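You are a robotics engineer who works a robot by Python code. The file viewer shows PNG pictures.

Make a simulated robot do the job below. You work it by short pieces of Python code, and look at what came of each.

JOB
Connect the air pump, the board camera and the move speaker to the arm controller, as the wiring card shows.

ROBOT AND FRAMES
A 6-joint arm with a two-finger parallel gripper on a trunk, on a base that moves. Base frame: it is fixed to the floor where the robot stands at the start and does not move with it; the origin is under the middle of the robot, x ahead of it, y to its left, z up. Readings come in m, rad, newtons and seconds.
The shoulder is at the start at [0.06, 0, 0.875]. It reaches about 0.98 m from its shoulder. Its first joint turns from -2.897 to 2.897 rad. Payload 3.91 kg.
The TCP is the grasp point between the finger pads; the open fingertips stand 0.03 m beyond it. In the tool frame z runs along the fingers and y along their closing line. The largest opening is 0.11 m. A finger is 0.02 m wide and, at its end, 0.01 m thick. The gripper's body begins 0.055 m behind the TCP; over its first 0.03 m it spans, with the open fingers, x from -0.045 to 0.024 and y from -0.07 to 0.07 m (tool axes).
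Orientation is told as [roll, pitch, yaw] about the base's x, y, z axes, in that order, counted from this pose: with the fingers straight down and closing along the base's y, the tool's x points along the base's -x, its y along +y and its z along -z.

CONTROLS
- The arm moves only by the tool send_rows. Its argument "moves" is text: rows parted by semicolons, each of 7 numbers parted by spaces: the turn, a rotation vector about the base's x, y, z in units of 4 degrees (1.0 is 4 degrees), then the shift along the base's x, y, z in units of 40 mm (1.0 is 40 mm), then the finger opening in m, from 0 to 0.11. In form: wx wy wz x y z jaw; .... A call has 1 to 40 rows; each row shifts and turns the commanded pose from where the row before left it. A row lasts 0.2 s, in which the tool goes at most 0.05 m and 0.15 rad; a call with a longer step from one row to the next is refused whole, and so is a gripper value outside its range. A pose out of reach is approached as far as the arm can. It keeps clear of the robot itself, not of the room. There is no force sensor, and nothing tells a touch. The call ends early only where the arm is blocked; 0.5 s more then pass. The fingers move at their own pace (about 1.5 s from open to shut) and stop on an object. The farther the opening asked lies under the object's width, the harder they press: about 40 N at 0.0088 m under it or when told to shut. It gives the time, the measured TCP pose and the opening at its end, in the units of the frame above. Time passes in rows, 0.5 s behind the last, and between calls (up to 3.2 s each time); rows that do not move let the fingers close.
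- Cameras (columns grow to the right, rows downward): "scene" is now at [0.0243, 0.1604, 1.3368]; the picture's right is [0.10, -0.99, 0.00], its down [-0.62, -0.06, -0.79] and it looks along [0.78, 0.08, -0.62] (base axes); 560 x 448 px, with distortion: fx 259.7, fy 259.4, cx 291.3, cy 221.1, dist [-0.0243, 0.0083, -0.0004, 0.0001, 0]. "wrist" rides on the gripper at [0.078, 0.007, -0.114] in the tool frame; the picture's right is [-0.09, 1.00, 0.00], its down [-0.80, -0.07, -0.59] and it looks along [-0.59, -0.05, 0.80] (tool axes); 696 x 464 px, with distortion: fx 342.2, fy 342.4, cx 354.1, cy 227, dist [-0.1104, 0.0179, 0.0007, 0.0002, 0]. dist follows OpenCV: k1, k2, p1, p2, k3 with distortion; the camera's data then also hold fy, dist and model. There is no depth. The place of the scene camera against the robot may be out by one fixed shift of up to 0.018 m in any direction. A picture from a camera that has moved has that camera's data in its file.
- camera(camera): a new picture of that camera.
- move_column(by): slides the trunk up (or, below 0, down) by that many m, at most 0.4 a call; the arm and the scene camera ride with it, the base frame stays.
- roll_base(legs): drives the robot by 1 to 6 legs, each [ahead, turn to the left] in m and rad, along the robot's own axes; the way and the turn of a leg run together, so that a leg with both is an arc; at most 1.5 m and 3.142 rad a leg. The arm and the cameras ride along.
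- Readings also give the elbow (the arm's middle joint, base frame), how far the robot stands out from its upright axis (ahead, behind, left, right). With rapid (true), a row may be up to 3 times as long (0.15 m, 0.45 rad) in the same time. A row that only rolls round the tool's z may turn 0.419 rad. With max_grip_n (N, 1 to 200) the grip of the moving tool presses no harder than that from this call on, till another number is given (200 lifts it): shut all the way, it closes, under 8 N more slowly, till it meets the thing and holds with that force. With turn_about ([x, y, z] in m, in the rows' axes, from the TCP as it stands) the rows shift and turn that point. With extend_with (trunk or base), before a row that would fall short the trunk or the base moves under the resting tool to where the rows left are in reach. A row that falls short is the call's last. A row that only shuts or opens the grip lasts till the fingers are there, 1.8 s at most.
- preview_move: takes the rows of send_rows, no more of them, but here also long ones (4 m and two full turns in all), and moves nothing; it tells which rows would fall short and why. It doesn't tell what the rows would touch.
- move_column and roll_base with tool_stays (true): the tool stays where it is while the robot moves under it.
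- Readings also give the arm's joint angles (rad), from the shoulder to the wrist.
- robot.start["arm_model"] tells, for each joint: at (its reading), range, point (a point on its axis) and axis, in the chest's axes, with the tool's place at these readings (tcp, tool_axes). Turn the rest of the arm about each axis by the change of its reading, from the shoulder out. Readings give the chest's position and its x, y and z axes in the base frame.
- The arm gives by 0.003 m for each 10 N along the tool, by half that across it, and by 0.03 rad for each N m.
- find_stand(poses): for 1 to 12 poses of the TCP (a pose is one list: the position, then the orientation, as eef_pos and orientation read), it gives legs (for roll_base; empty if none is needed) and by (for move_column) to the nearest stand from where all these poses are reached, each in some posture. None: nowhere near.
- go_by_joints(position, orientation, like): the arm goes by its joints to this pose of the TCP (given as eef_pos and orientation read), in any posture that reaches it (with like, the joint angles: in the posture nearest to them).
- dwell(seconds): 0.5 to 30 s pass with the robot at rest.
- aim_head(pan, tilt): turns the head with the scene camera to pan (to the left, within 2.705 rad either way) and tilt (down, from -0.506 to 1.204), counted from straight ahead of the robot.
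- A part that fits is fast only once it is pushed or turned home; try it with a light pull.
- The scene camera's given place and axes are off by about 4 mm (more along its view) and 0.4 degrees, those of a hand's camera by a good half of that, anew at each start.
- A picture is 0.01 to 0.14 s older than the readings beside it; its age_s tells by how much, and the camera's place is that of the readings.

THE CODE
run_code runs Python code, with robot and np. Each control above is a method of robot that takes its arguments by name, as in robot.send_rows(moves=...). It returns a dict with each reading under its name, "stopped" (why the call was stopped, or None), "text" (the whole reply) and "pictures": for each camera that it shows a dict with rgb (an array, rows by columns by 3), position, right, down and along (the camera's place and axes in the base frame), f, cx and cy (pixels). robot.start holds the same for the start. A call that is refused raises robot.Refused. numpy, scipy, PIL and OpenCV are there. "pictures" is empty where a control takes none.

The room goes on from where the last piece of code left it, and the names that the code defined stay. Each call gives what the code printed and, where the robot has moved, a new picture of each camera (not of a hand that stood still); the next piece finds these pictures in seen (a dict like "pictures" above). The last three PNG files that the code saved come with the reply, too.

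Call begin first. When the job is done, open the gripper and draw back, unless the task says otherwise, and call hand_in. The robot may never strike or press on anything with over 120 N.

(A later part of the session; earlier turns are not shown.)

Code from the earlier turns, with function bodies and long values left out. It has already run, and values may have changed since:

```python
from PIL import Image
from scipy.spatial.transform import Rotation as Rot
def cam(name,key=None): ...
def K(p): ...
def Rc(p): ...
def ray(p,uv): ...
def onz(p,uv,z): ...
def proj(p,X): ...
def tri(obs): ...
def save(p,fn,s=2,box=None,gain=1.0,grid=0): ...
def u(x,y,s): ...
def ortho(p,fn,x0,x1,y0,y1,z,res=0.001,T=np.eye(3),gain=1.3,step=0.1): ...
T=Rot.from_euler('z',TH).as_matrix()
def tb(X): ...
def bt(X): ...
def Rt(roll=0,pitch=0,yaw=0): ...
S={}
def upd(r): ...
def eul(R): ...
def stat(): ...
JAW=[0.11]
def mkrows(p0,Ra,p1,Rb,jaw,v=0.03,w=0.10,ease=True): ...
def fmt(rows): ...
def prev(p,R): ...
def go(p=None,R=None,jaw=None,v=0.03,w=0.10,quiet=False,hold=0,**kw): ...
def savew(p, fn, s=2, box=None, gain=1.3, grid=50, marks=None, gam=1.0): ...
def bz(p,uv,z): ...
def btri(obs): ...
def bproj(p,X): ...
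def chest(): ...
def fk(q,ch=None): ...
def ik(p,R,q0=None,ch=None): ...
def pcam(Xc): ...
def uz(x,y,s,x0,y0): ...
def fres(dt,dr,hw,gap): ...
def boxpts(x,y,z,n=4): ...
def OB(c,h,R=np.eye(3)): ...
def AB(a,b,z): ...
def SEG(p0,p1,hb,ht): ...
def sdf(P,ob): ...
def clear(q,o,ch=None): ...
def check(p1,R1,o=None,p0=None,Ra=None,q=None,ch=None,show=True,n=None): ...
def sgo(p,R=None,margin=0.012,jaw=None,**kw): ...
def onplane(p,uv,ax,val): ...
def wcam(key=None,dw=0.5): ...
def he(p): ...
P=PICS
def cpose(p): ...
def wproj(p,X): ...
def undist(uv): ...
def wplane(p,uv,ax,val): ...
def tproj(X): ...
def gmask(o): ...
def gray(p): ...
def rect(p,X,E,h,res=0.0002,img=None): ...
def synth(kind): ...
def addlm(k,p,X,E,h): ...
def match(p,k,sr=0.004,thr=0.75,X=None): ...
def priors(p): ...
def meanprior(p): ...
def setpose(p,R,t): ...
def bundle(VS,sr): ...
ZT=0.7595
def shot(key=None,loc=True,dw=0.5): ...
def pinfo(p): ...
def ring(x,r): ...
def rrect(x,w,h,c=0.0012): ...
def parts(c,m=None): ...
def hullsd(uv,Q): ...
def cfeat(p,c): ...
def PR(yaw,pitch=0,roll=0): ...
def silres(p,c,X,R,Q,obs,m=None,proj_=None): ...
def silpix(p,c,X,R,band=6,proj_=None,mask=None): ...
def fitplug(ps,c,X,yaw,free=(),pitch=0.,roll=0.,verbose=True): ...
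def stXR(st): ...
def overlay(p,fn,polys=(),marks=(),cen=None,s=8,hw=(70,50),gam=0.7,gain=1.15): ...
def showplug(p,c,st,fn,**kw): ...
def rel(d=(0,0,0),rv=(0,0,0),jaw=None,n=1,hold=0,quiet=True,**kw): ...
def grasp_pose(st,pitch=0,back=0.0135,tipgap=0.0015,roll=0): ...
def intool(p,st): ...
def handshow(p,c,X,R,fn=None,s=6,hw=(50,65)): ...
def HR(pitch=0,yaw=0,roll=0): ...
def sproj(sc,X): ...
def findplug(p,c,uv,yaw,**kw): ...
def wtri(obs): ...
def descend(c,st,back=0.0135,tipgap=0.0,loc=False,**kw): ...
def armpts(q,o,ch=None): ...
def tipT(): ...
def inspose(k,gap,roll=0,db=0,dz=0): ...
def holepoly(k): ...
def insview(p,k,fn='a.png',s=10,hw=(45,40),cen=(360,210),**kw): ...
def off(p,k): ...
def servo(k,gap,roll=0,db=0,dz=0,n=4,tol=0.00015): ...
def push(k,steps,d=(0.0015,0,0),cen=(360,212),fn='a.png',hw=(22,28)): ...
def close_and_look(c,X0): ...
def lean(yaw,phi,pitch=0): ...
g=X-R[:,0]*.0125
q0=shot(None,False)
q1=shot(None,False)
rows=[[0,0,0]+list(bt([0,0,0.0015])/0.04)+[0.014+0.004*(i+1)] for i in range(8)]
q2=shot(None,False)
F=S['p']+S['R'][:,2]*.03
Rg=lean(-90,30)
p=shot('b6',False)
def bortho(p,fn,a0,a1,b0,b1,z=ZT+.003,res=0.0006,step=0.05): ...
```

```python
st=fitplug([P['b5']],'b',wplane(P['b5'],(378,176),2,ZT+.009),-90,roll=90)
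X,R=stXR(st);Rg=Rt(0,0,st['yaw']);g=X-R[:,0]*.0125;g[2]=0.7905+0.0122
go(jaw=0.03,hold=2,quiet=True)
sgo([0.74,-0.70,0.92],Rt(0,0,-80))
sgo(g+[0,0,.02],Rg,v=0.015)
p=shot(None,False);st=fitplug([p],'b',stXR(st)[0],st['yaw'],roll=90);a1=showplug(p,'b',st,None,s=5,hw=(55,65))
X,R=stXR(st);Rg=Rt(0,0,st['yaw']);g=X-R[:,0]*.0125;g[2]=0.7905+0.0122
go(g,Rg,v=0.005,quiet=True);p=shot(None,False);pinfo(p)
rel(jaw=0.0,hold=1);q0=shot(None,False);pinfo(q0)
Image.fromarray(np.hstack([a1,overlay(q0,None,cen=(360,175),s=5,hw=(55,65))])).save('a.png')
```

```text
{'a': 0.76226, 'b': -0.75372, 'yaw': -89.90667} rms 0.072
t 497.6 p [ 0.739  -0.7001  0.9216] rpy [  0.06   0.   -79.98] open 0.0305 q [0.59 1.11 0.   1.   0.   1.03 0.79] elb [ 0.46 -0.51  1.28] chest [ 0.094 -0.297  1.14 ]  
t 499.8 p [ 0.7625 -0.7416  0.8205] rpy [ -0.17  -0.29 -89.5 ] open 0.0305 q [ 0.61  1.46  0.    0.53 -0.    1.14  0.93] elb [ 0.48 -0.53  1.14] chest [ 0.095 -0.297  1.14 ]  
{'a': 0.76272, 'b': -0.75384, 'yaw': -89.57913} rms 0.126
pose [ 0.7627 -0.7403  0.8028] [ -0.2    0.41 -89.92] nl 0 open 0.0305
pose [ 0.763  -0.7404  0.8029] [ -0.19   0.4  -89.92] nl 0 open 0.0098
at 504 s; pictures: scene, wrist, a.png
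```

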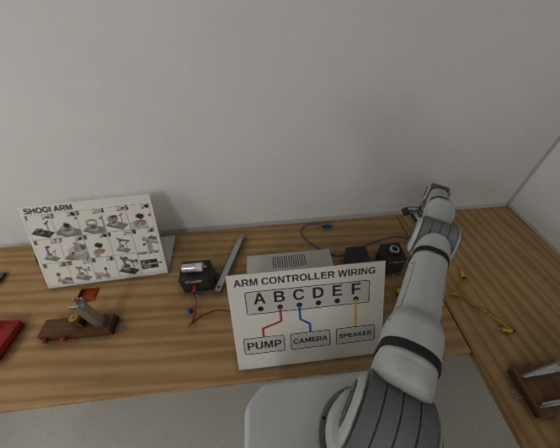

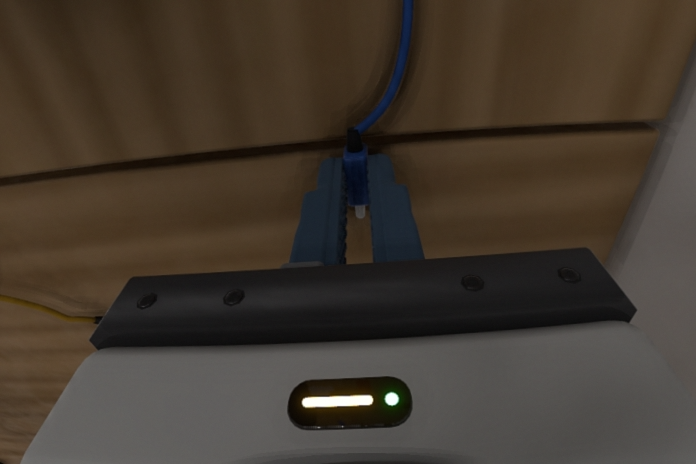

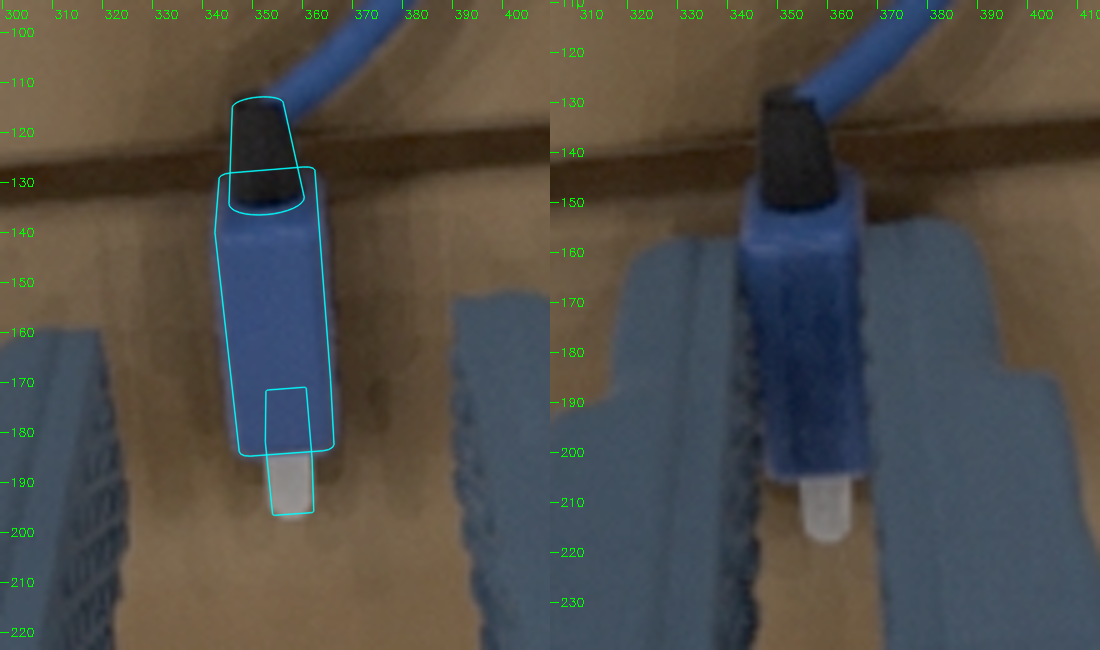

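```python
ZB=0.7600
def rollpose(Pv,yaw,theta,phi,o,e,sgn=1,dz=0):
    ax=PR(yaw)[:,0];lat=sgn*np.cross(ax,[0,0,1]);z=np.array([0,0,1.])
    uu=lambda a:np.sin(np.radians(a))*lat+np.cos(np.radians(a))*z
    cc=lambda a:np.cos(np.radians(a))*lat-np.sin(np.radians(a))*z
    E=Pv+e*uu(theta)-0.010*cc(theta)+dz*z
    return E+cc(phi)*o/2+0.0305*uu(phi),lean(yaw,sgn*phi)
def path(poses,jaws):
    rows=[]
    for (p0,Ra),(p1,Rb),j in zip(poses[:-1],poses[1:],jaws[1:]):
        rows.append(list(np.degrees(bt(Rot.from_matrix(Rb@Ra.T).as_rotvec()))/4)+list(bt(p1-p0)/0.04)+[j])
    JAW[0]=jaws[-1];r=upd(robot.send_rows(moves=fmt(rows)))
    if r['stopped']: stat()
e_=0.0124;Pv=np.array([0.765,-0.748,ZB]);YW=-90
rel((0,0,0.012),n=3)
g,Rg=rollpose(Pv,YW,50,50,0.0098,e_,dz=0.006);check(g,Rg)
gm,Rm=rollpose(Pv,YW,25,25,0.0098,e_,dz=0.008)
go(gm,Rm,v=0.006,w=0.04,quiet=True);shot(None,False);go(g,Rg,v=0.006,w=0.04,quiet=True);p=shot(None,False)
g,Rg=rollpose(Pv,YW,50,50,0.0098,e_,dz=-0.001)
go(g,Rg,v=0.002,quiet=True);q0=shot(None,False);pinfo(q0);print(g)
seq=[(50,50,.0098,-.001),(50,45,.0117,-.001),(50,40,.0135,-.001),(52,35,.0135,-.001)]
path([rollpose(Pv,YW,t,f,o,e_,dz=d) for t,f,o,d in seq],[0,0,.0135,.0135]);q1=shot(None,False);pinfo(q1)
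Image.fromarray(np.hstack([overlay(q,None,cen=(355,175),s=5,hw=(55,70)) for q in(q0,q1)])).save('a.png')
```

```text
chk ikerr 0.0000 minq5 0.45 q [ 0.8   1.26  0.    1.33  1.77  0.61 -0.84] [('finger/table', 7), ('cam/camdev', 18), ('body/table', 18), ('cam/lens', 30)]
pose [ 0.7358 -0.7486  0.7906] [ 50.47   0.33 -89.89] nl 0 open 0.0094
[ 0.7354 -0.748   0.7905]
pose [ 0.7389 -0.7477  0.794 ] [ 35.3    0.21 -89.71] nl 0 open 0.0138
at 514 s; pictures: scene, wrist, a.png
```

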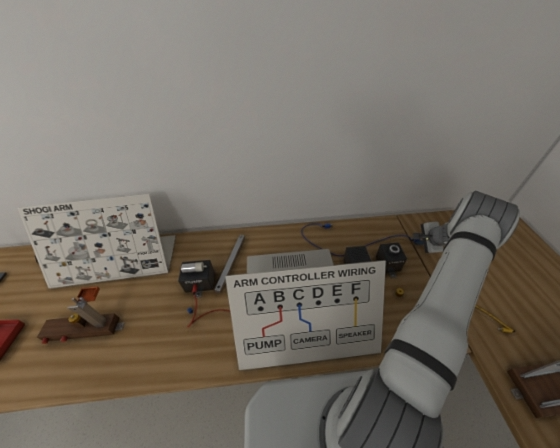

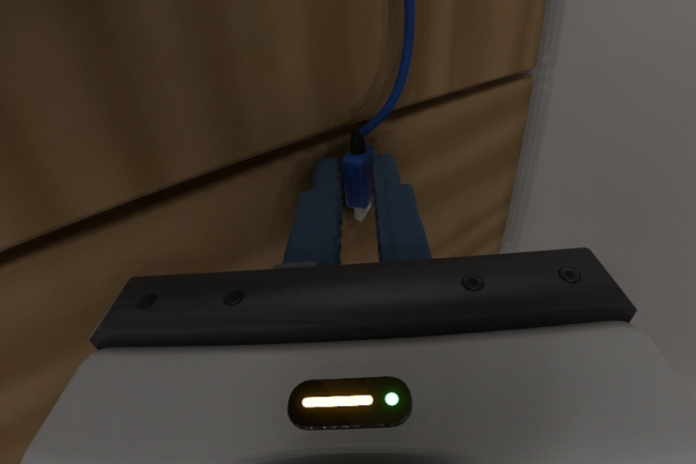

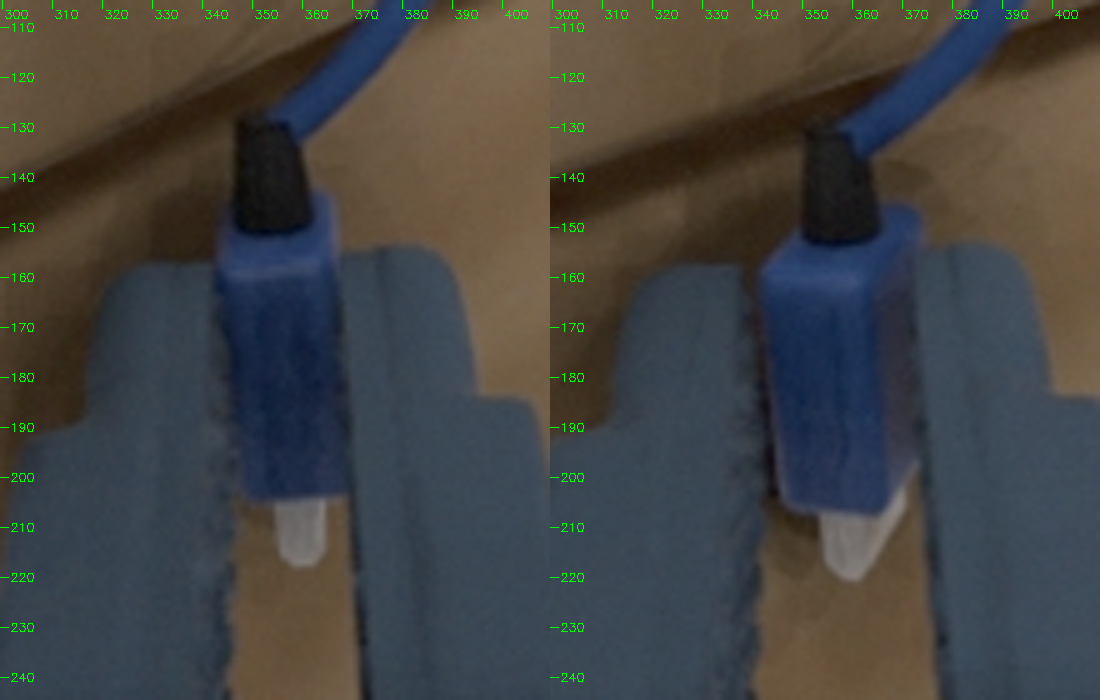

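```python
seq=[(52,35,.0135,-.001),(55,30,.0135,-.001),(59,25,.0135,-.001),(63,21,.017,-.001),(68,17,.017,-.0008),(74,14,.017,-.0006),(80,12,.021,-.0004),(86,10,.021,0),(90,10,.021,0.0003)]
path([rollpose(Pv,YW,t,f,o,e_,dz=d) for t,f,o,d in seq],[o for _,_,o,_ in seq]);q2=shot(None,False);pinfo(q2)
rel((0,0,0.004),n=3);q3=shot(None,False)
rel((0.003,0,0.012),n=3,jaw=0.034);q4=shot('b7',False,dw=1.5)
Image.fromarray(np.hstack([overlay(q,None,cen=(360,170),s=5,hw=(55,70)) for q in(q2,q3,q4)])).save('a.png')
```

```text
pose [ 0.7388 -0.7488  0.7986] [ 10.43   0.27 -90.09] nl 0 open 0.0211
at 520 s; pictures: scene, wrist, a.png
```

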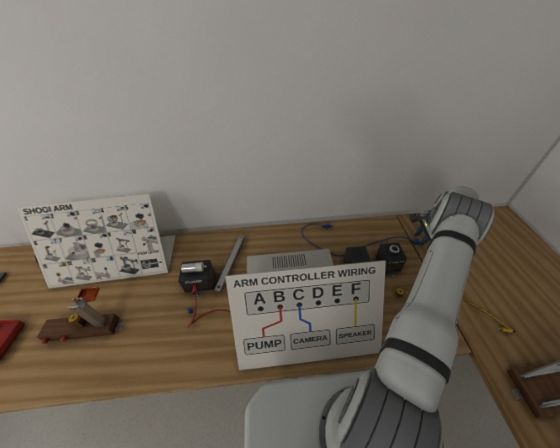

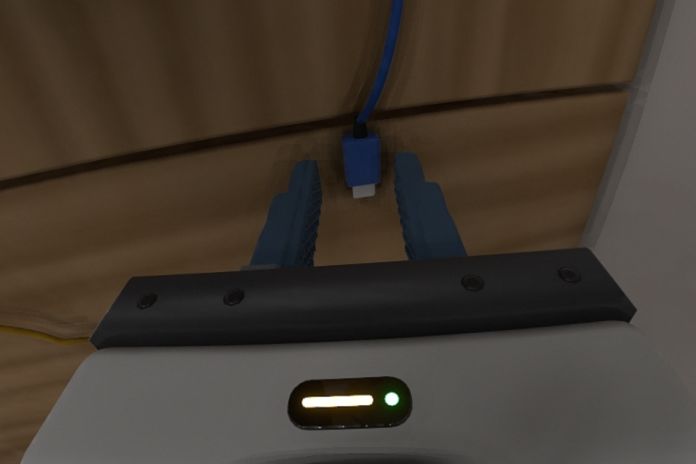

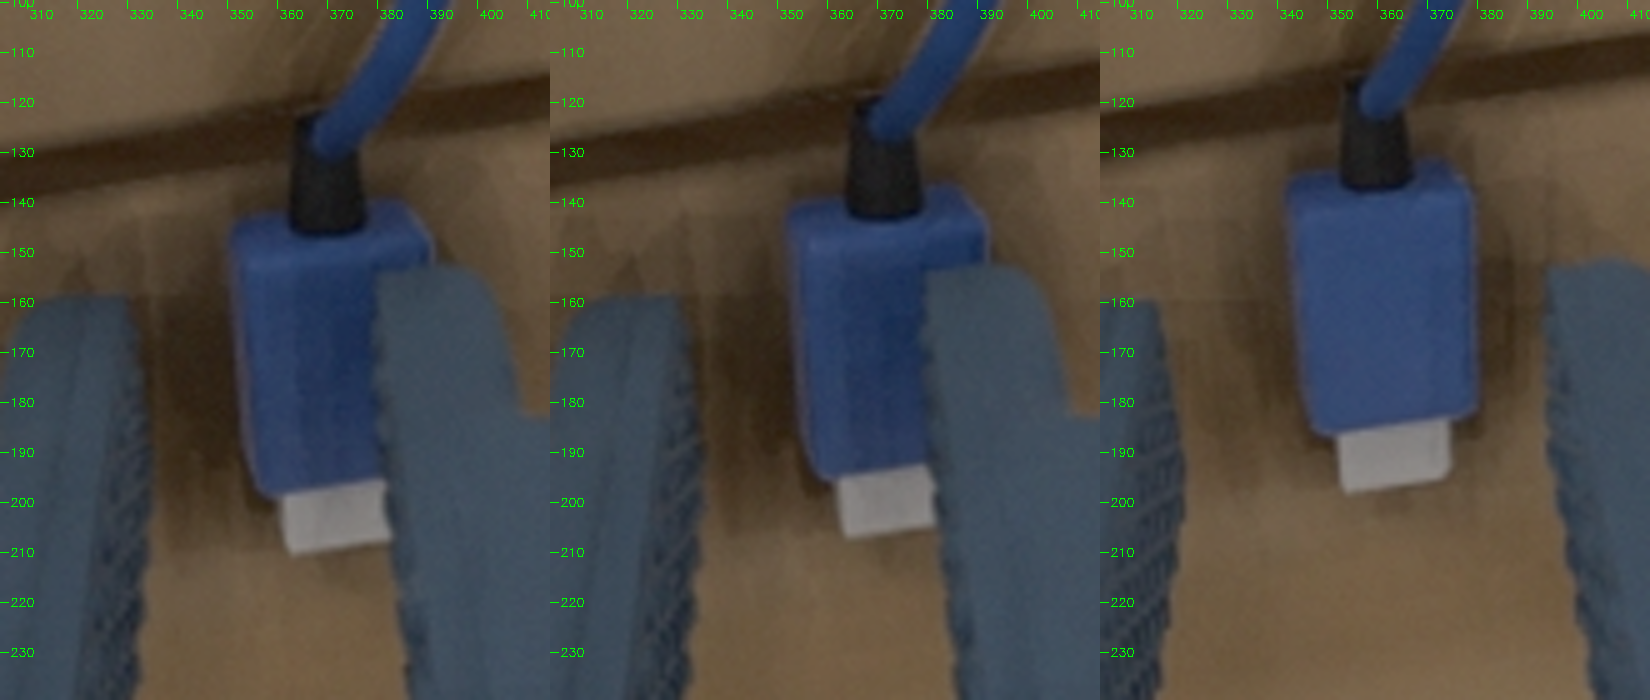

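```python
p=P['b7'];st=fitplug([p],'b',wplane(p,(363,181),2,ZB+.005),-90)
X,R=stXR(st);g,Rg=grasp_pose(st)
go(g+[0,0,0.018],Rg,v=0.005,w=0.04,quiet=True)
p=shot('b8',False);pinfo(p);st=fitplug([p],'b',X,st['yaw'],('pitch','roll'));st=fitplug([p,P['b7']],'b',X,st['yaw'],('pitch','roll','w','h','L'));a1=showplug(p,'b',st,'b.png',s=8,hw=(55,60))
st=fitplug([p],'b',X,st['yaw'])
p,st,X0,Rr=descend('b',st)
GG=close_and_look('b',X0)
```

```text
{'a': 0.75193, 'b': -0.76156, 'yaw': -91.61082} rms 0.097
pose [ 0.7515 -0.7491  0.8093] [  0.33  -0.35 -91.53] nl 0 open 0.0337
{'a': 0.75168, 'b': -0.76077, 'yaw': -91.83708, 'pitch': 10.70858, 'roll': -0.47911} rms 0.096
{'a': 0.75193, 'b': -0.76064, 'yaw': -91.09044, 'pitch': 2.30124, 'roll': 3.17133, 'w': 0.01703, 'h': 0.01225, 'L': 0.02293} rms 0.089
{'a': 0.75167, 'b': -0.76181, 'yaw': -91.56341} rms 0.126
{'a': 0.75134, 'b': -0.76081, 'yaw': -91.71727} rms 0.147
pose [ 0.7518 -0.7492  0.7901] [ -0.19   0.21 -91.59] nl 0 open 0.0337
{'a': 0.75135, 'b': -0.76205, 'yaw': -91.70656} rms 0.155
in tool [-0.013  0.     0.025] target [ 0.7517 -0.7473  0.7895]
pose [ 0.752  -0.7493  0.7899] [ -0.17   0.19 -91.63] nl 0 open 0.0166
pose [ 0.7535 -0.7473  0.8238] [ -0.21   0.29 -91.56] nl 0 open 0.0166
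at 529 s; pictures: scene, wrist, b.png, a.png
```

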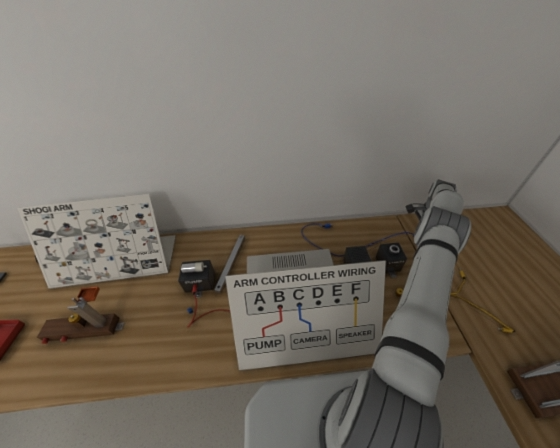

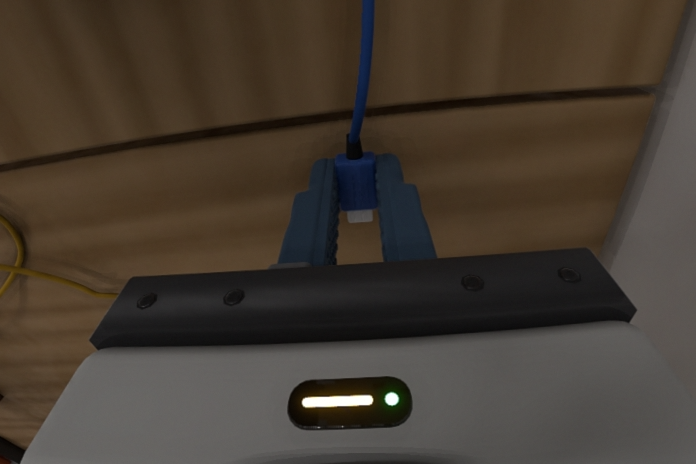

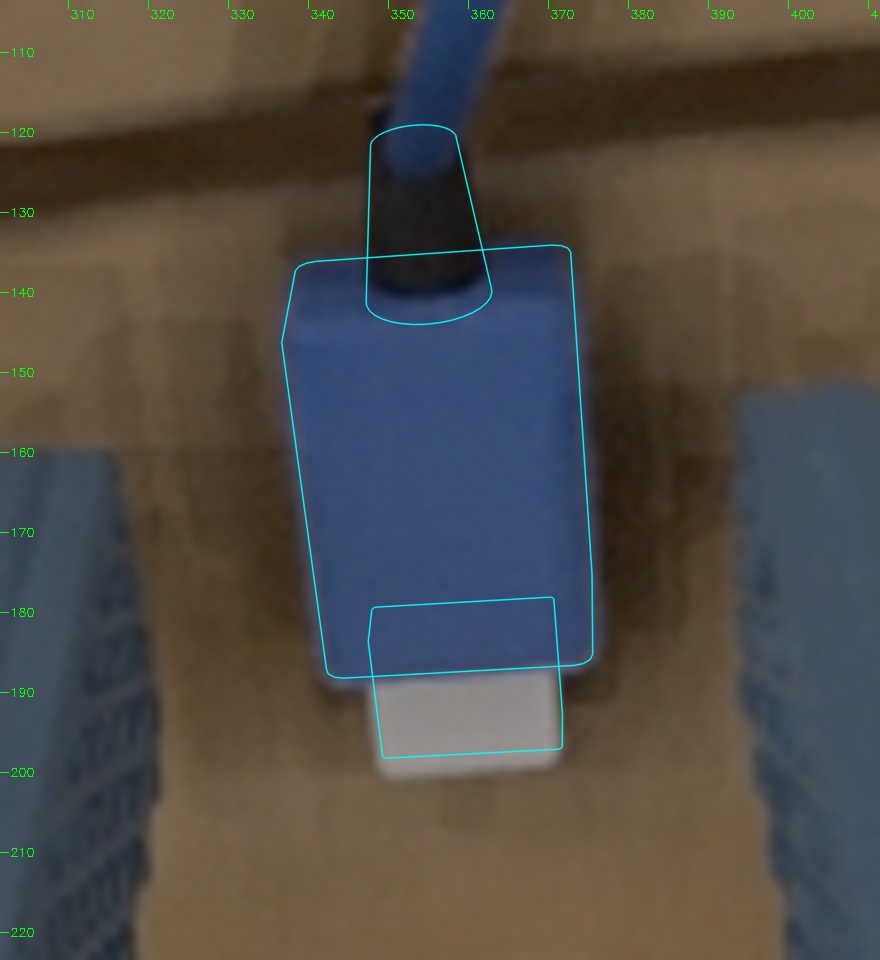

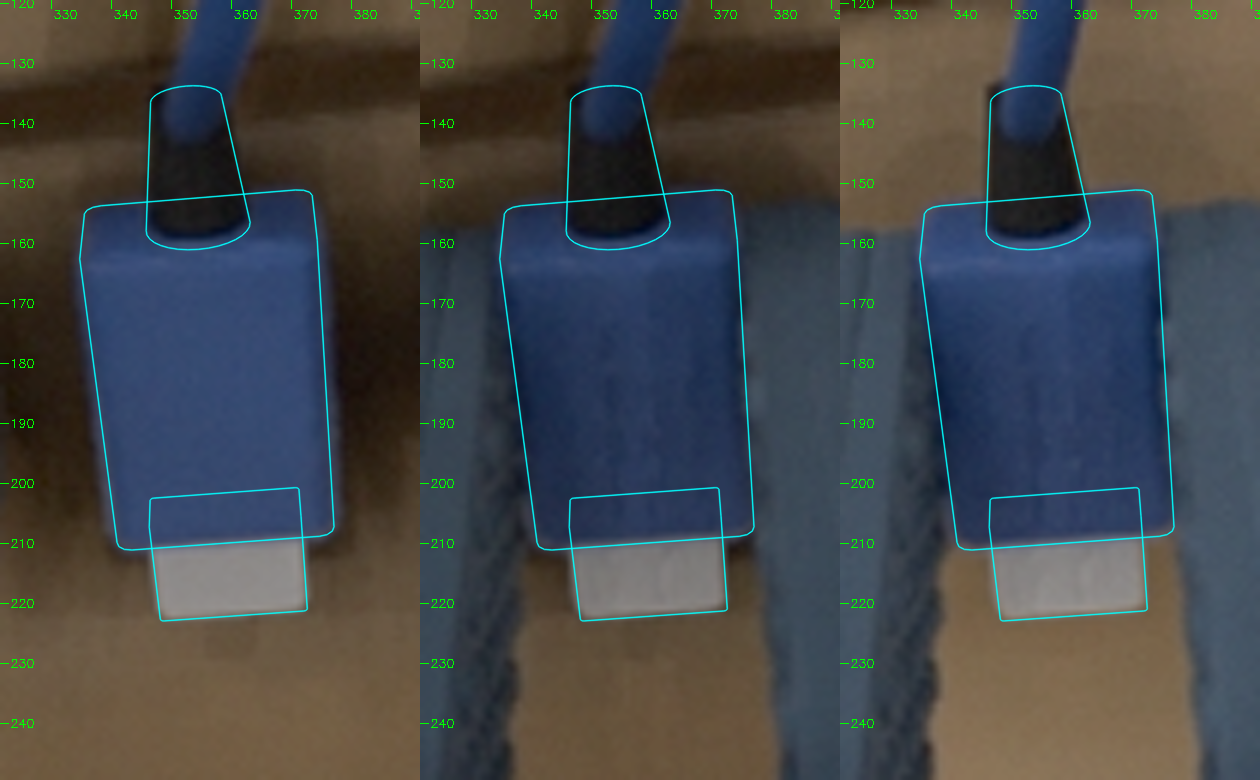

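```python
HX=dict(c='b',X=np.array([-0.0137,-0.0002,0.026]),pitch=0.,yaw=0.);REF=GG[2]
sgo([0.76,-0.68,0.93],Rt(0,0,-85),v=0.02,margin=0.002)
upd(robot.move_column(by=0.035,tool_stays=True))
W=[([0.79,-0.52,1.12],Rt(0,-10,-50)),([0.81,-0.44,1.30],Rt(0,-35,-10)),([0.82,-0.42,1.48],Rt(0,-60,0)),([0.81,-0.42,1.66],Rt(0,-80,0))]
q=S['q'];p0=S['p'];Ra=S['R']
for w,R in W: top,e,q=check(w,R,p0=p0,Ra=Ra,q=q);p0=w;Ra=R
```

```text
t 530.9 p [ 0.7599 -0.6802  0.9302] rpy [  0.11  -0.46 -85.31] open 0.0166 q [ 0.55  1.11  0.    0.98 -0.    1.05  0.93] elb [ 0.47 -0.5   1.29] chest [ 0.095 -0.296  1.14 ]  
  chk ikerr 0.0000 minq5 0.95 q [ 0.29  0.72  0.    1.29 -0.11  0.98  0.62] [('body/wall', 60), ('finger/camdev', 88), ('plug/camdev', 89), ('finger/lens', 98)]
  chk ikerr 0.0000 minq5 0.69 q [ 0.21  0.39  0.    1.45  0.04  0.69 -0.07] [('body/wall', 62), ('plug/wall', 71), ('finger/wall', 80), ('wristball/wall', 106)]
  chk ikerr 0.0000 minq5 0.55 q [ 0.23  0.24  0.    1.35  0.41  0.55 -0.48] [('plug/wall', 61), ('finger/wall', 68), ('body/wall', 102), ('wrist/wall', 144)]
  chk ikerr 0.0000 minq5 0.53 q [ 0.25  0.22  0.    1.06  0.53  0.53 -0.52] [('plug/wall', 62), ('finger/wall', 68), ('body/wall', 130), ('wrist/wall', 171)]
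at 532 s; pictures: scene, wrist
```

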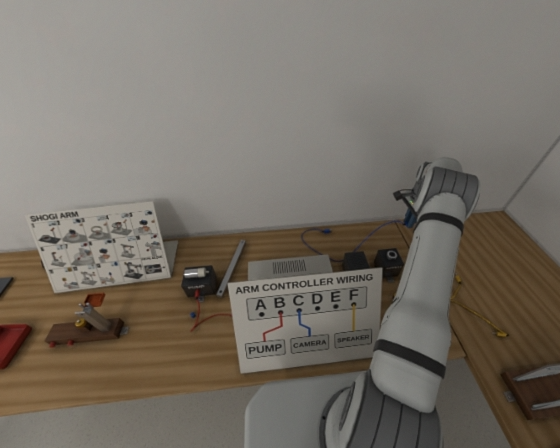

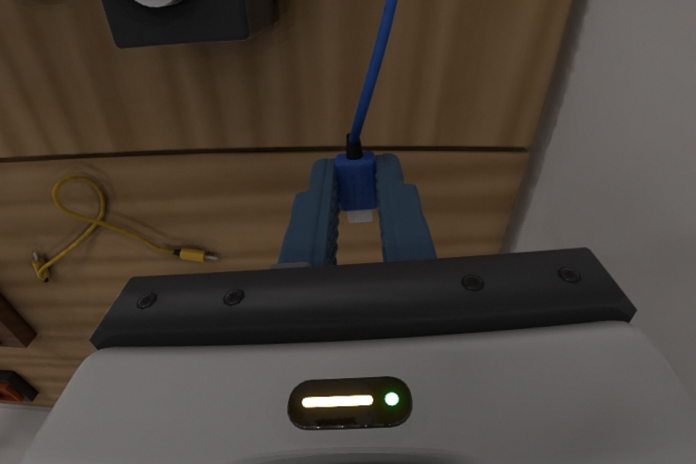

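```python
upd(robot.aim_head(pan=-0.2,tilt=0.55))
for i,(w,R) in enumerate(W):
    sgo(w,R,v=0.016,w=0.06)
    if i==1: save(cam('scene'),'a.png',2,None,1.3)
p=shot(None,False,dw=1.5);sc=cam('scene');save(sc,'b.png',3,(180,0,420,400),1.3)
```

```text
t 536.9 p [ 0.7903 -0.5193  1.1191] rpy [ -0.11  -9.8  -49.79] open 0.0166 q [ 0.29  0.73  0.    1.29 -0.11  0.98  0.62] elb [ 0.43 -0.39  1.45] chest [ 0.094 -0.296  1.172]  
t 540.3 p [ 0.8107 -0.4415  1.3002] rpy [  0.17 -35.29 -10.03] open 0.017 q [ 0.21  0.39  0.    1.45  0.05  0.69 -0.08] elb [ 0.34 -0.34  1.53] chest [ 0.093 -0.296  1.172]  
t 543.4 p [ 0.8209 -0.419   1.4789] rpy [ -0.06 -59.93   0.06] open 0.017 q [ 0.23  0.24  0.    1.35  0.4   0.55 -0.47] elb [ 0.28 -0.33  1.55] chest [ 0.094 -0.296  1.172]  
t 547.0 p [ 0.8081 -0.4214  1.6608] rpy [  0.34 -80.04  -0.34] open 0.0168 q [ 0.25  0.22  0.    1.06  0.53  0.53 -0.51] elb [ 0.27 -0.33  1.56] chest [ 0.094 -0.296  1.172]
at 550 s; pictures: scene, wrist, a.png, b.png
```

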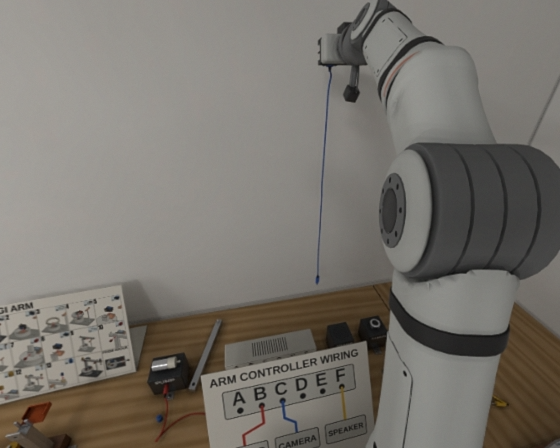

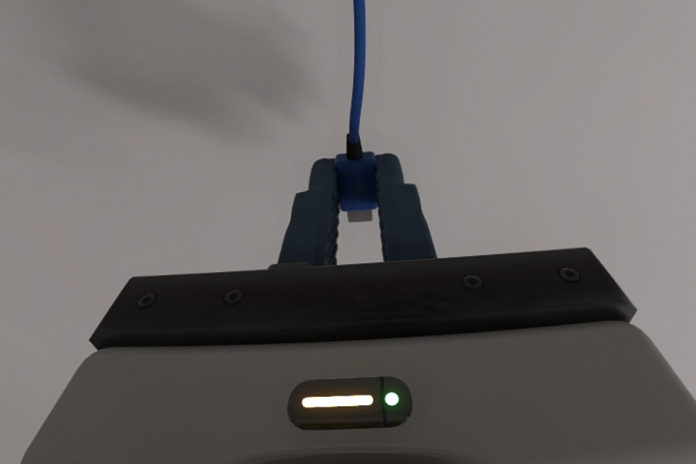

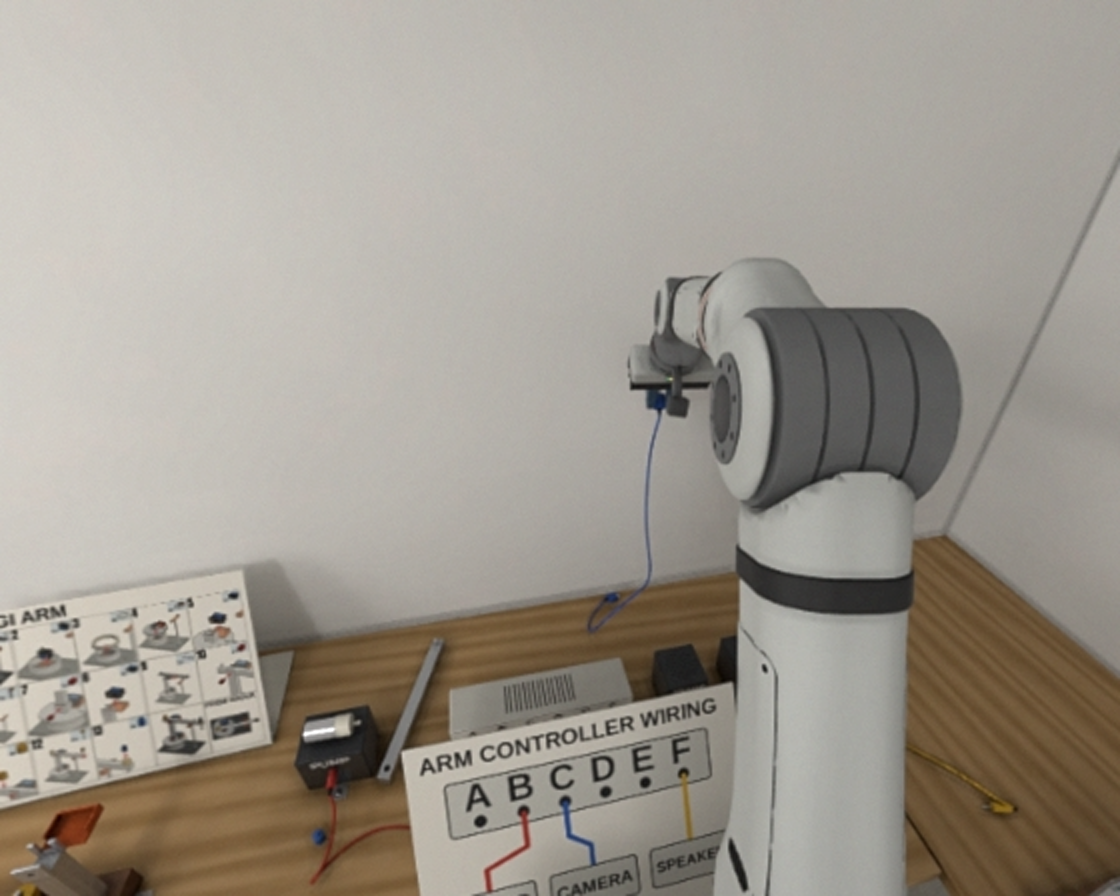

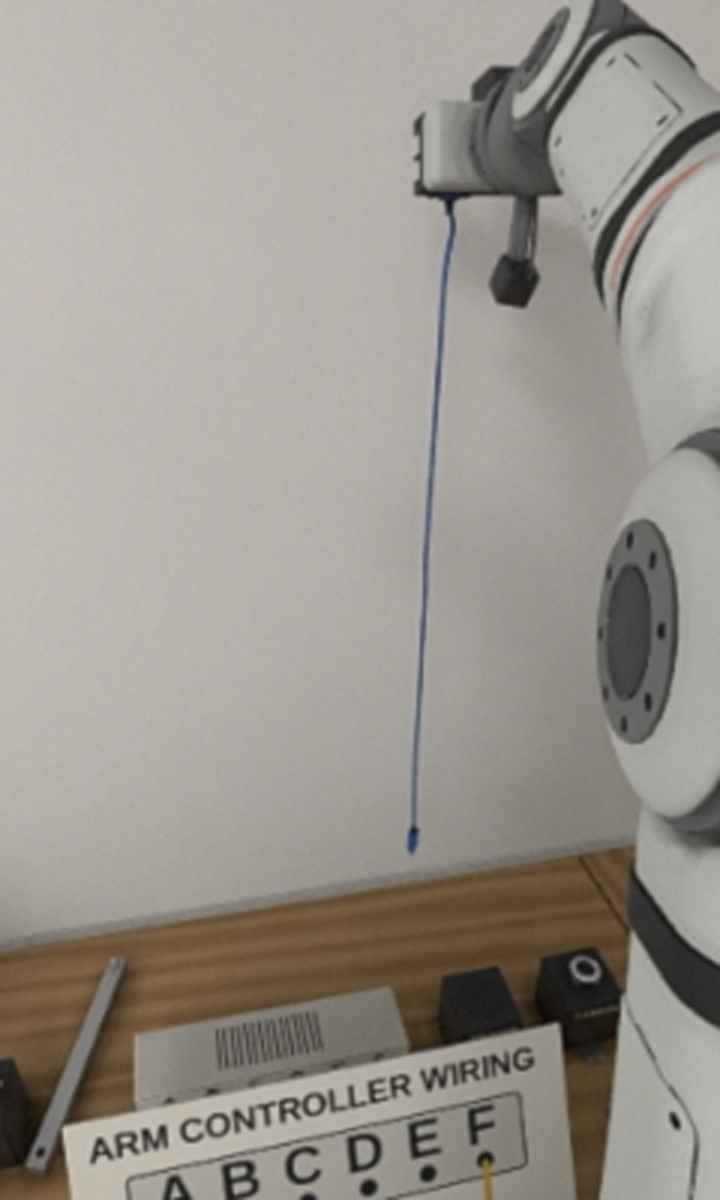

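```python
def tilt(hd,deg,R): return Rot.from_rotvec(np.radians(deg)*np.array([np.sin(np.radians(hd)),-np.cos(np.radians(hd)),0])).as_matrix()@R  # fingers swing toward heading hd
W=[([0.66,-0.66,1.65],Rt(0,-65,-30)),([0.45,-0.72,1.60],tilt(-55,40,Rt(0,0,-20))),([0.37,-0.70,1.545],tilt(-60,22,Rt(0,0,40))),([0.36,-0.68,1.53],tilt(-60,18,Rt(0,0,95)))]
q=S['q'];p0=S['p'];Ra=S['R']
for w,R in W: top,e,q=check(w,R,p0=p0,Ra=Ra,q=q);p0=w;Ra=R
sc=seen['scene'];o=tb(sc['position']);d=tb(ray(sc,(317.3,284)));print(o+d*(0.835-o[0])/d[0])
```

```text
chk ikerr 0.0000 minq5 0.54 q [ 0.65  0.19  0.    0.98  0.17  0.85 -0.17] [('plug/wall', 86), ('finger/wall', 87), ('body/wall', 162), ('wrist/wall', 203)]
  chk ikerr 0.0000 minq5 0.89 q [ 0.95  0.07  0.    1.07  0.    1.3  -0.61] [('finger/wall', 237), ('plug/wall', 240), ('body/wall', 265), ('upper/gusR', 287)]
  chk ikerr 0.0000 minq5 1.32 q [ 1.07  0.02  0.    1.19  0.01  1.54 -1.78] [('upper/gusR', 287), ('upper/card', 307), ('upper/gusL', 321), ('upper/table', 376)]
  chk ikerr 0.0000 minq5 1.55 q [ 1.07 -0.01  0.    1.26  0.01  1.58 -2.74] [('upper/gusR', 287), ('upper/card', 307), ('upper/gusL', 321), ('upper/table', 376)]
[ 0.835  -0.4305  0.8928]
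at 550 s; pictures: none, as the robot has not moved
```

```python
W[0]=([0.68,-0.67,1.675],Rt(0,-72,-30));W[1]=([0.46,-0.74,1.62],tilt(-55,42,Rt(0,0,-20)));W[2]=([0.39,-0.70,1.56],tilt(-60,24,Rt(0,0,40)));W[3]=([0.36,-0.66,1.55],tilt(-60,20,Rt(0,0,95)))
for w,R in W: sgo(w,R,v=0.012,w=0.05)
upd(robot.aim_head(pan=-0.9,tilt=0.85))
p=shot(None,False,dw=2);sc=cam('scene');save(sc,'a.png',2,None,1.3)
```

```text
t 555.2 p [ 0.6793 -0.6688  1.6766] rpy [ -0.06 -71.96 -29.97] open 0.0168 q [ 0.64  0.23  0.    0.92  0.18  0.75 -0.17] elb [ 0.26 -0.38  1.55] chest [ 0.094 -0.296  1.172]  
t 560.3 p [ 0.4587 -0.7406  1.6199] rpy [-27.44 -33.12 -11.75] open 0.0168 q [ 0.96  0.14  0.    0.93  0.    1.33 -0.62] elb [ 0.21 -0.37  1.56] chest [ 0.093 -0.296  1.172]  
t 565.9 p [ 0.3904 -0.6998  1.5596] rpy [-23.72   4.07  38.96] open 0.0169 q [ 1.02  0.04  0.    1.13 -0.01  1.54 -1.73] elb [ 0.18 -0.34  1.57] chest [ 0.093 -0.296  1.172]  
t 570.9 p [ 0.3589 -0.6592  1.5493] rpy [-8.65 18.28 93.85] open 0.0169 q [ 1.04 -0.06  0.    1.26  0.    1.58 -2.72] elb [ 0.16 -0.31  1.57] chest [ 0.093 -0.296  1.172]
at 574 s; pictures: scene, wrist, a.png
```

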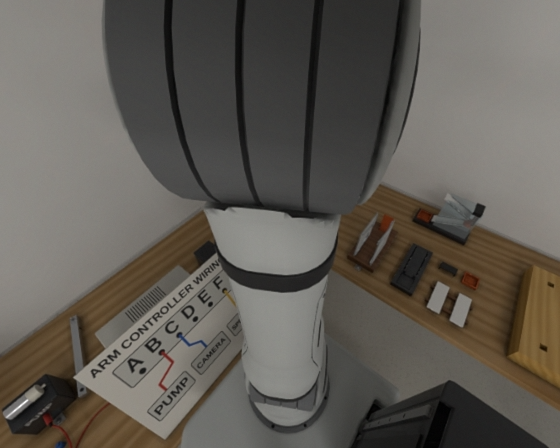

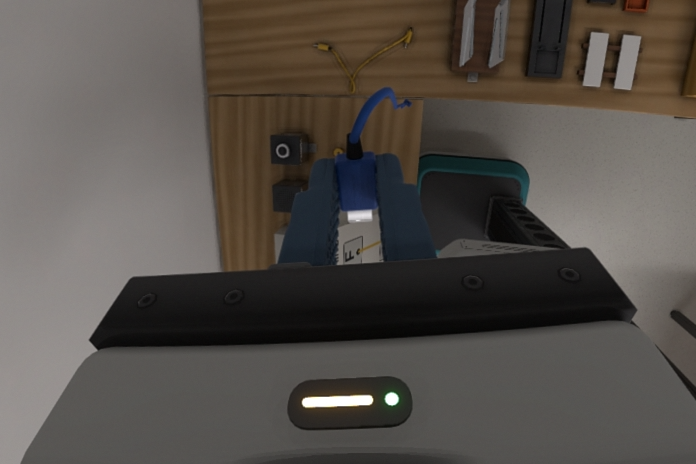

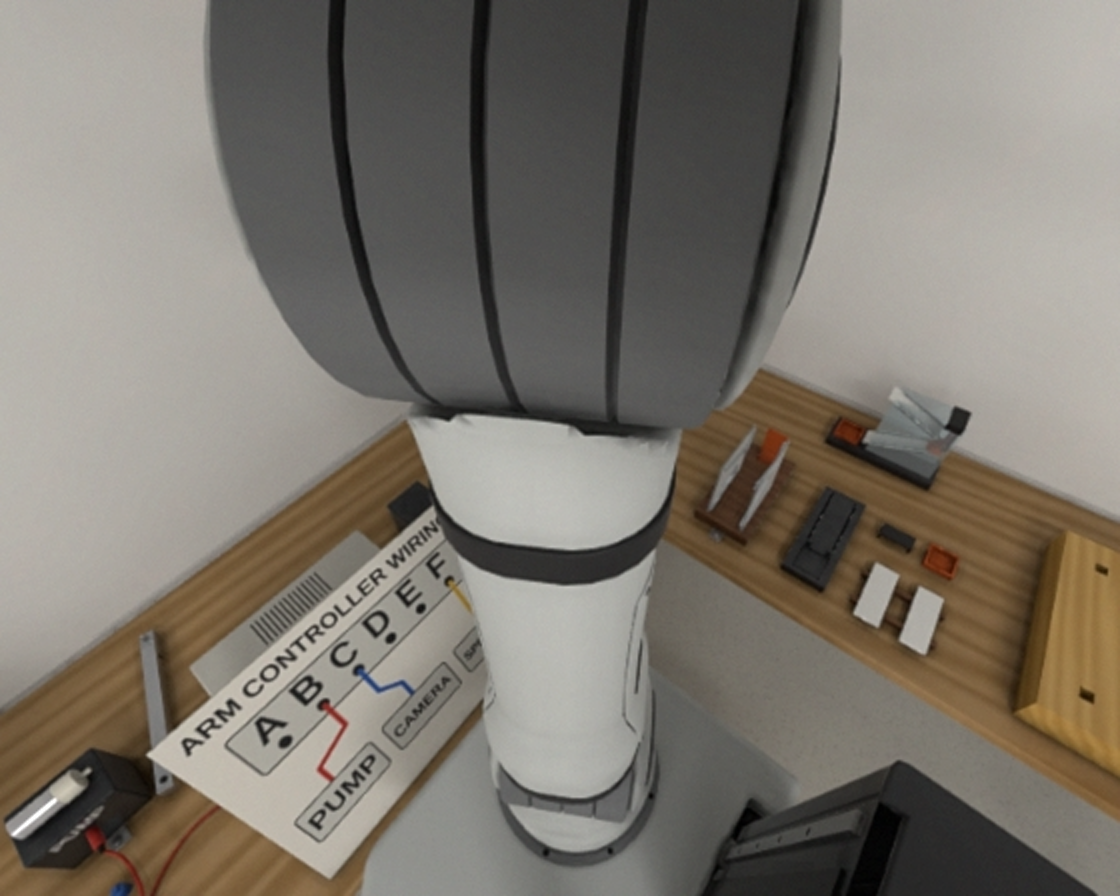

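```python
sgo([0.38,-0.67,1.525],tilt(-60,18,Rt(0,0,95)),v=0.006)
sgo([0.39,-0.655,1.495],tilt(-60,14,Rt(0,0,97)),v=0.006)
sgo([0.42,-0.61,1.45],tilt(-60,10,Rt(0,0,100)),v=0.008)
p=shot(None,False);savew(p,'a.png',3,(200,0,560,220))
sgo([0.47,-0.56,1.39],Rt(0,10,105),v=0.01,w=0.05)
sgo([0.56,-0.46,1.27],Rt(0,20,100),v=0.012,w=0.05)
p=shot(None,False);savew(p,'b.png',2);
```

```text
t 576.2 p [ 0.3805 -0.6701  1.5259] rpy [-7.96 16.16 93.62] open 0.0169 q [ 1.   -0.02  0.    1.28 -0.01  1.56 -2.67] elb [ 0.17 -0.32  1.57] chest [ 0.093 -0.296  1.172]  
t 578.2 p [ 0.3903 -0.6536  1.4935] rpy [-5.61 12.89 96.54] open 0.0169 q [ 0.96 -0.03  0.    1.37 -0.02  1.55 -2.68] elb [ 0.17 -0.32  1.57] chest [ 0.094 -0.296  1.172]  
t 580.8 p [ 0.4184 -0.6104  1.4519] rpy [-2.98  9.4  99.69] open 0.0169 q [ 0.83 -0.06  0.    1.52 -0.04  1.52 -2.59] elb [ 0.16 -0.31  1.57] chest [ 0.093 -0.296  1.172]  
t 585.3 p [ 0.4694 -0.5604  1.3892] rpy [ -0.4    9.8  105.02] open 0.0167 q [ 0.62 -0.07  0.    1.69 -0.1   1.38 -2.46] elb [ 0.16 -0.3   1.58] chest [ 0.093 -0.296  1.172]  
t 589.5 p [ 0.5622 -0.4582  1.2692] rpy [-0.06 20.   99.98] open 0.0167 q [ 0.22  0.03  0.    1.94 -0.37  1.06 -1.81] elb [ 0.2  -0.31  1.57] chest [ 0.093 -0.296  1.172]
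at 590 s; pictures: scene, wrist, a.png, b.png
```

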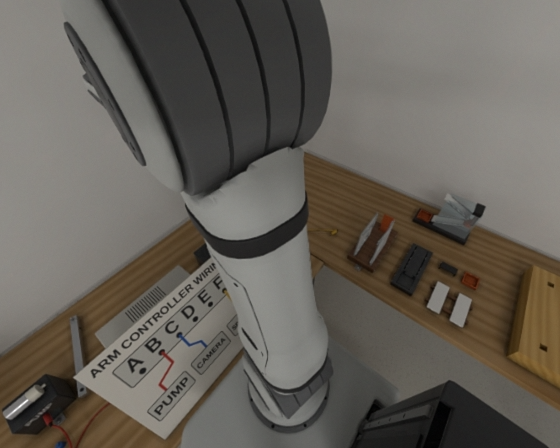

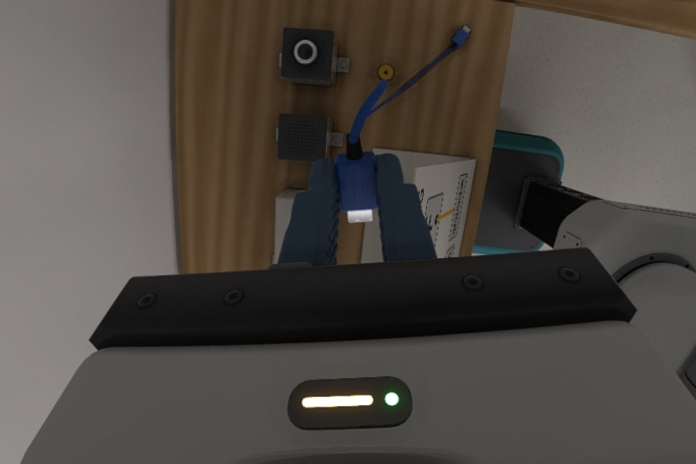

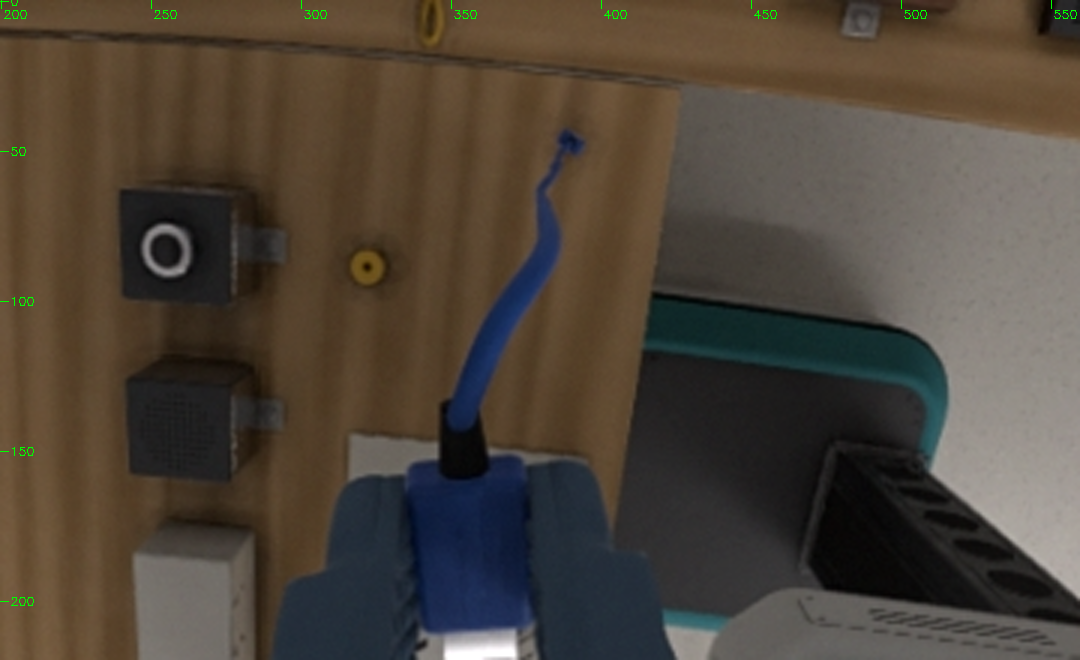

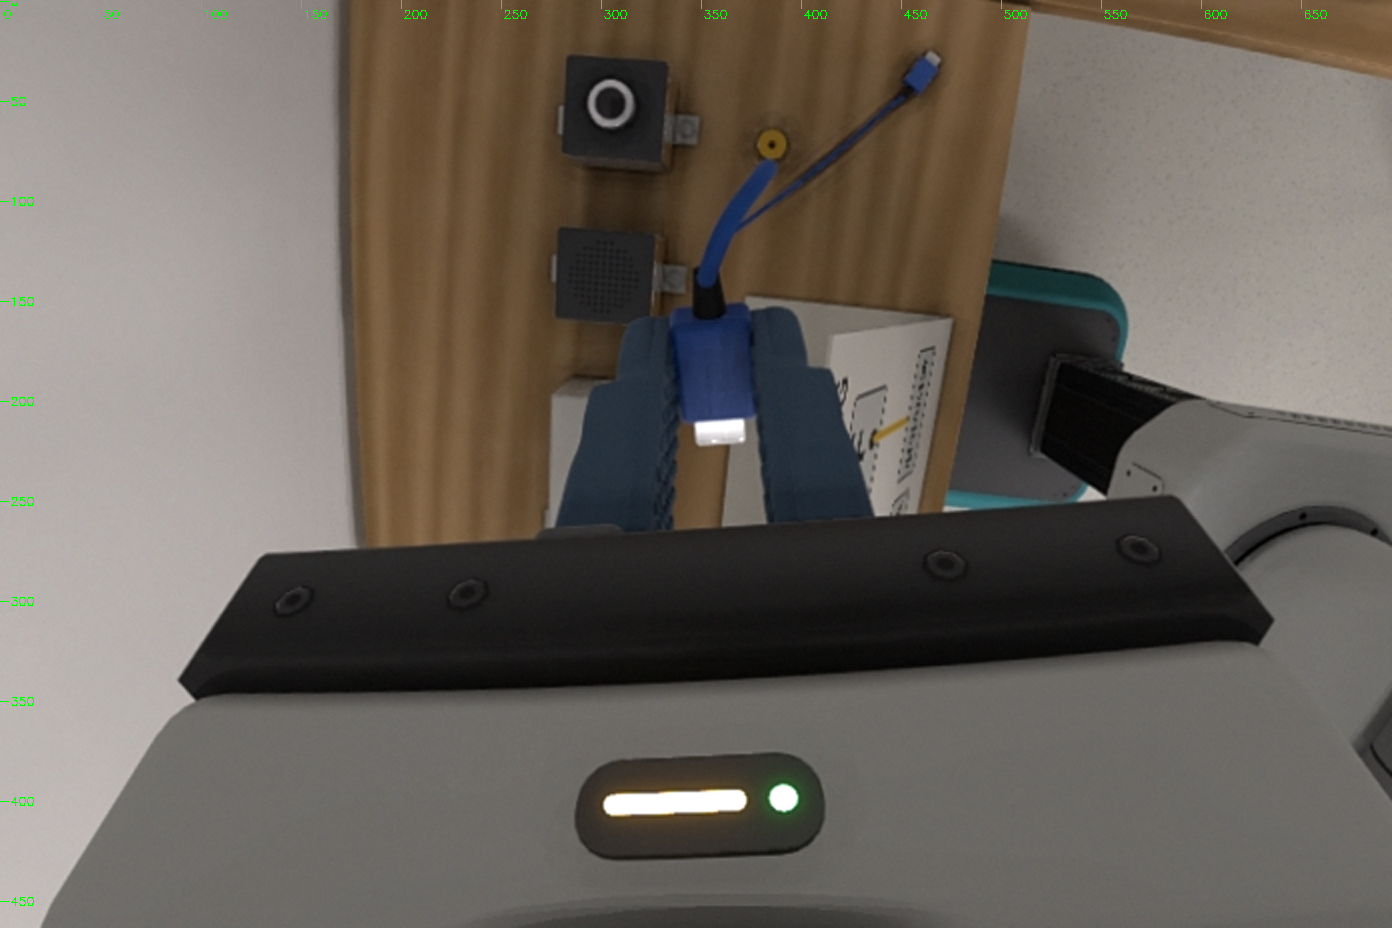

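```python
print(wplane(p,(461,37),2,ZB+.005))
sgo([0.615,-0.33,1.14],Rt(0,20,85),v=0.012,w=0.05)
p=shot(None,False);savew(p,'a.png',2)
upd(robot.move_column(by=-0.11,tool_stays=True))
sgo([0.615,-0.20,1.02],Rt(0,20,30),v=0.012,w=0.06)
p=shot(None);savew(p,'b.png',2);
```

```text
[ 0.4116 -0.6573  0.765 ]
t 593.9 p [ 0.6149 -0.3302  1.1408] rpy [ 0.4  20.   85.37] open 0.0167 q [-0.09  0.32  0.    1.95 -0.42  0.98 -1.16] elb [ 0.31 -0.28  1.54] chest [ 0.093 -0.296  1.172]  
t 600.7 p [ 0.6154 -0.1992  1.0188] rpy [ 0.23 19.65 30.37] open 0.0167 q [-0.26  0.48  0.    1.73 -0.09  1.26 -0.24] elb [ 0.37 -0.24  1.41] chest [ 0.094 -0.297  1.068]
at 601 s; pictures: scene, wrist, a.png, b.png
```

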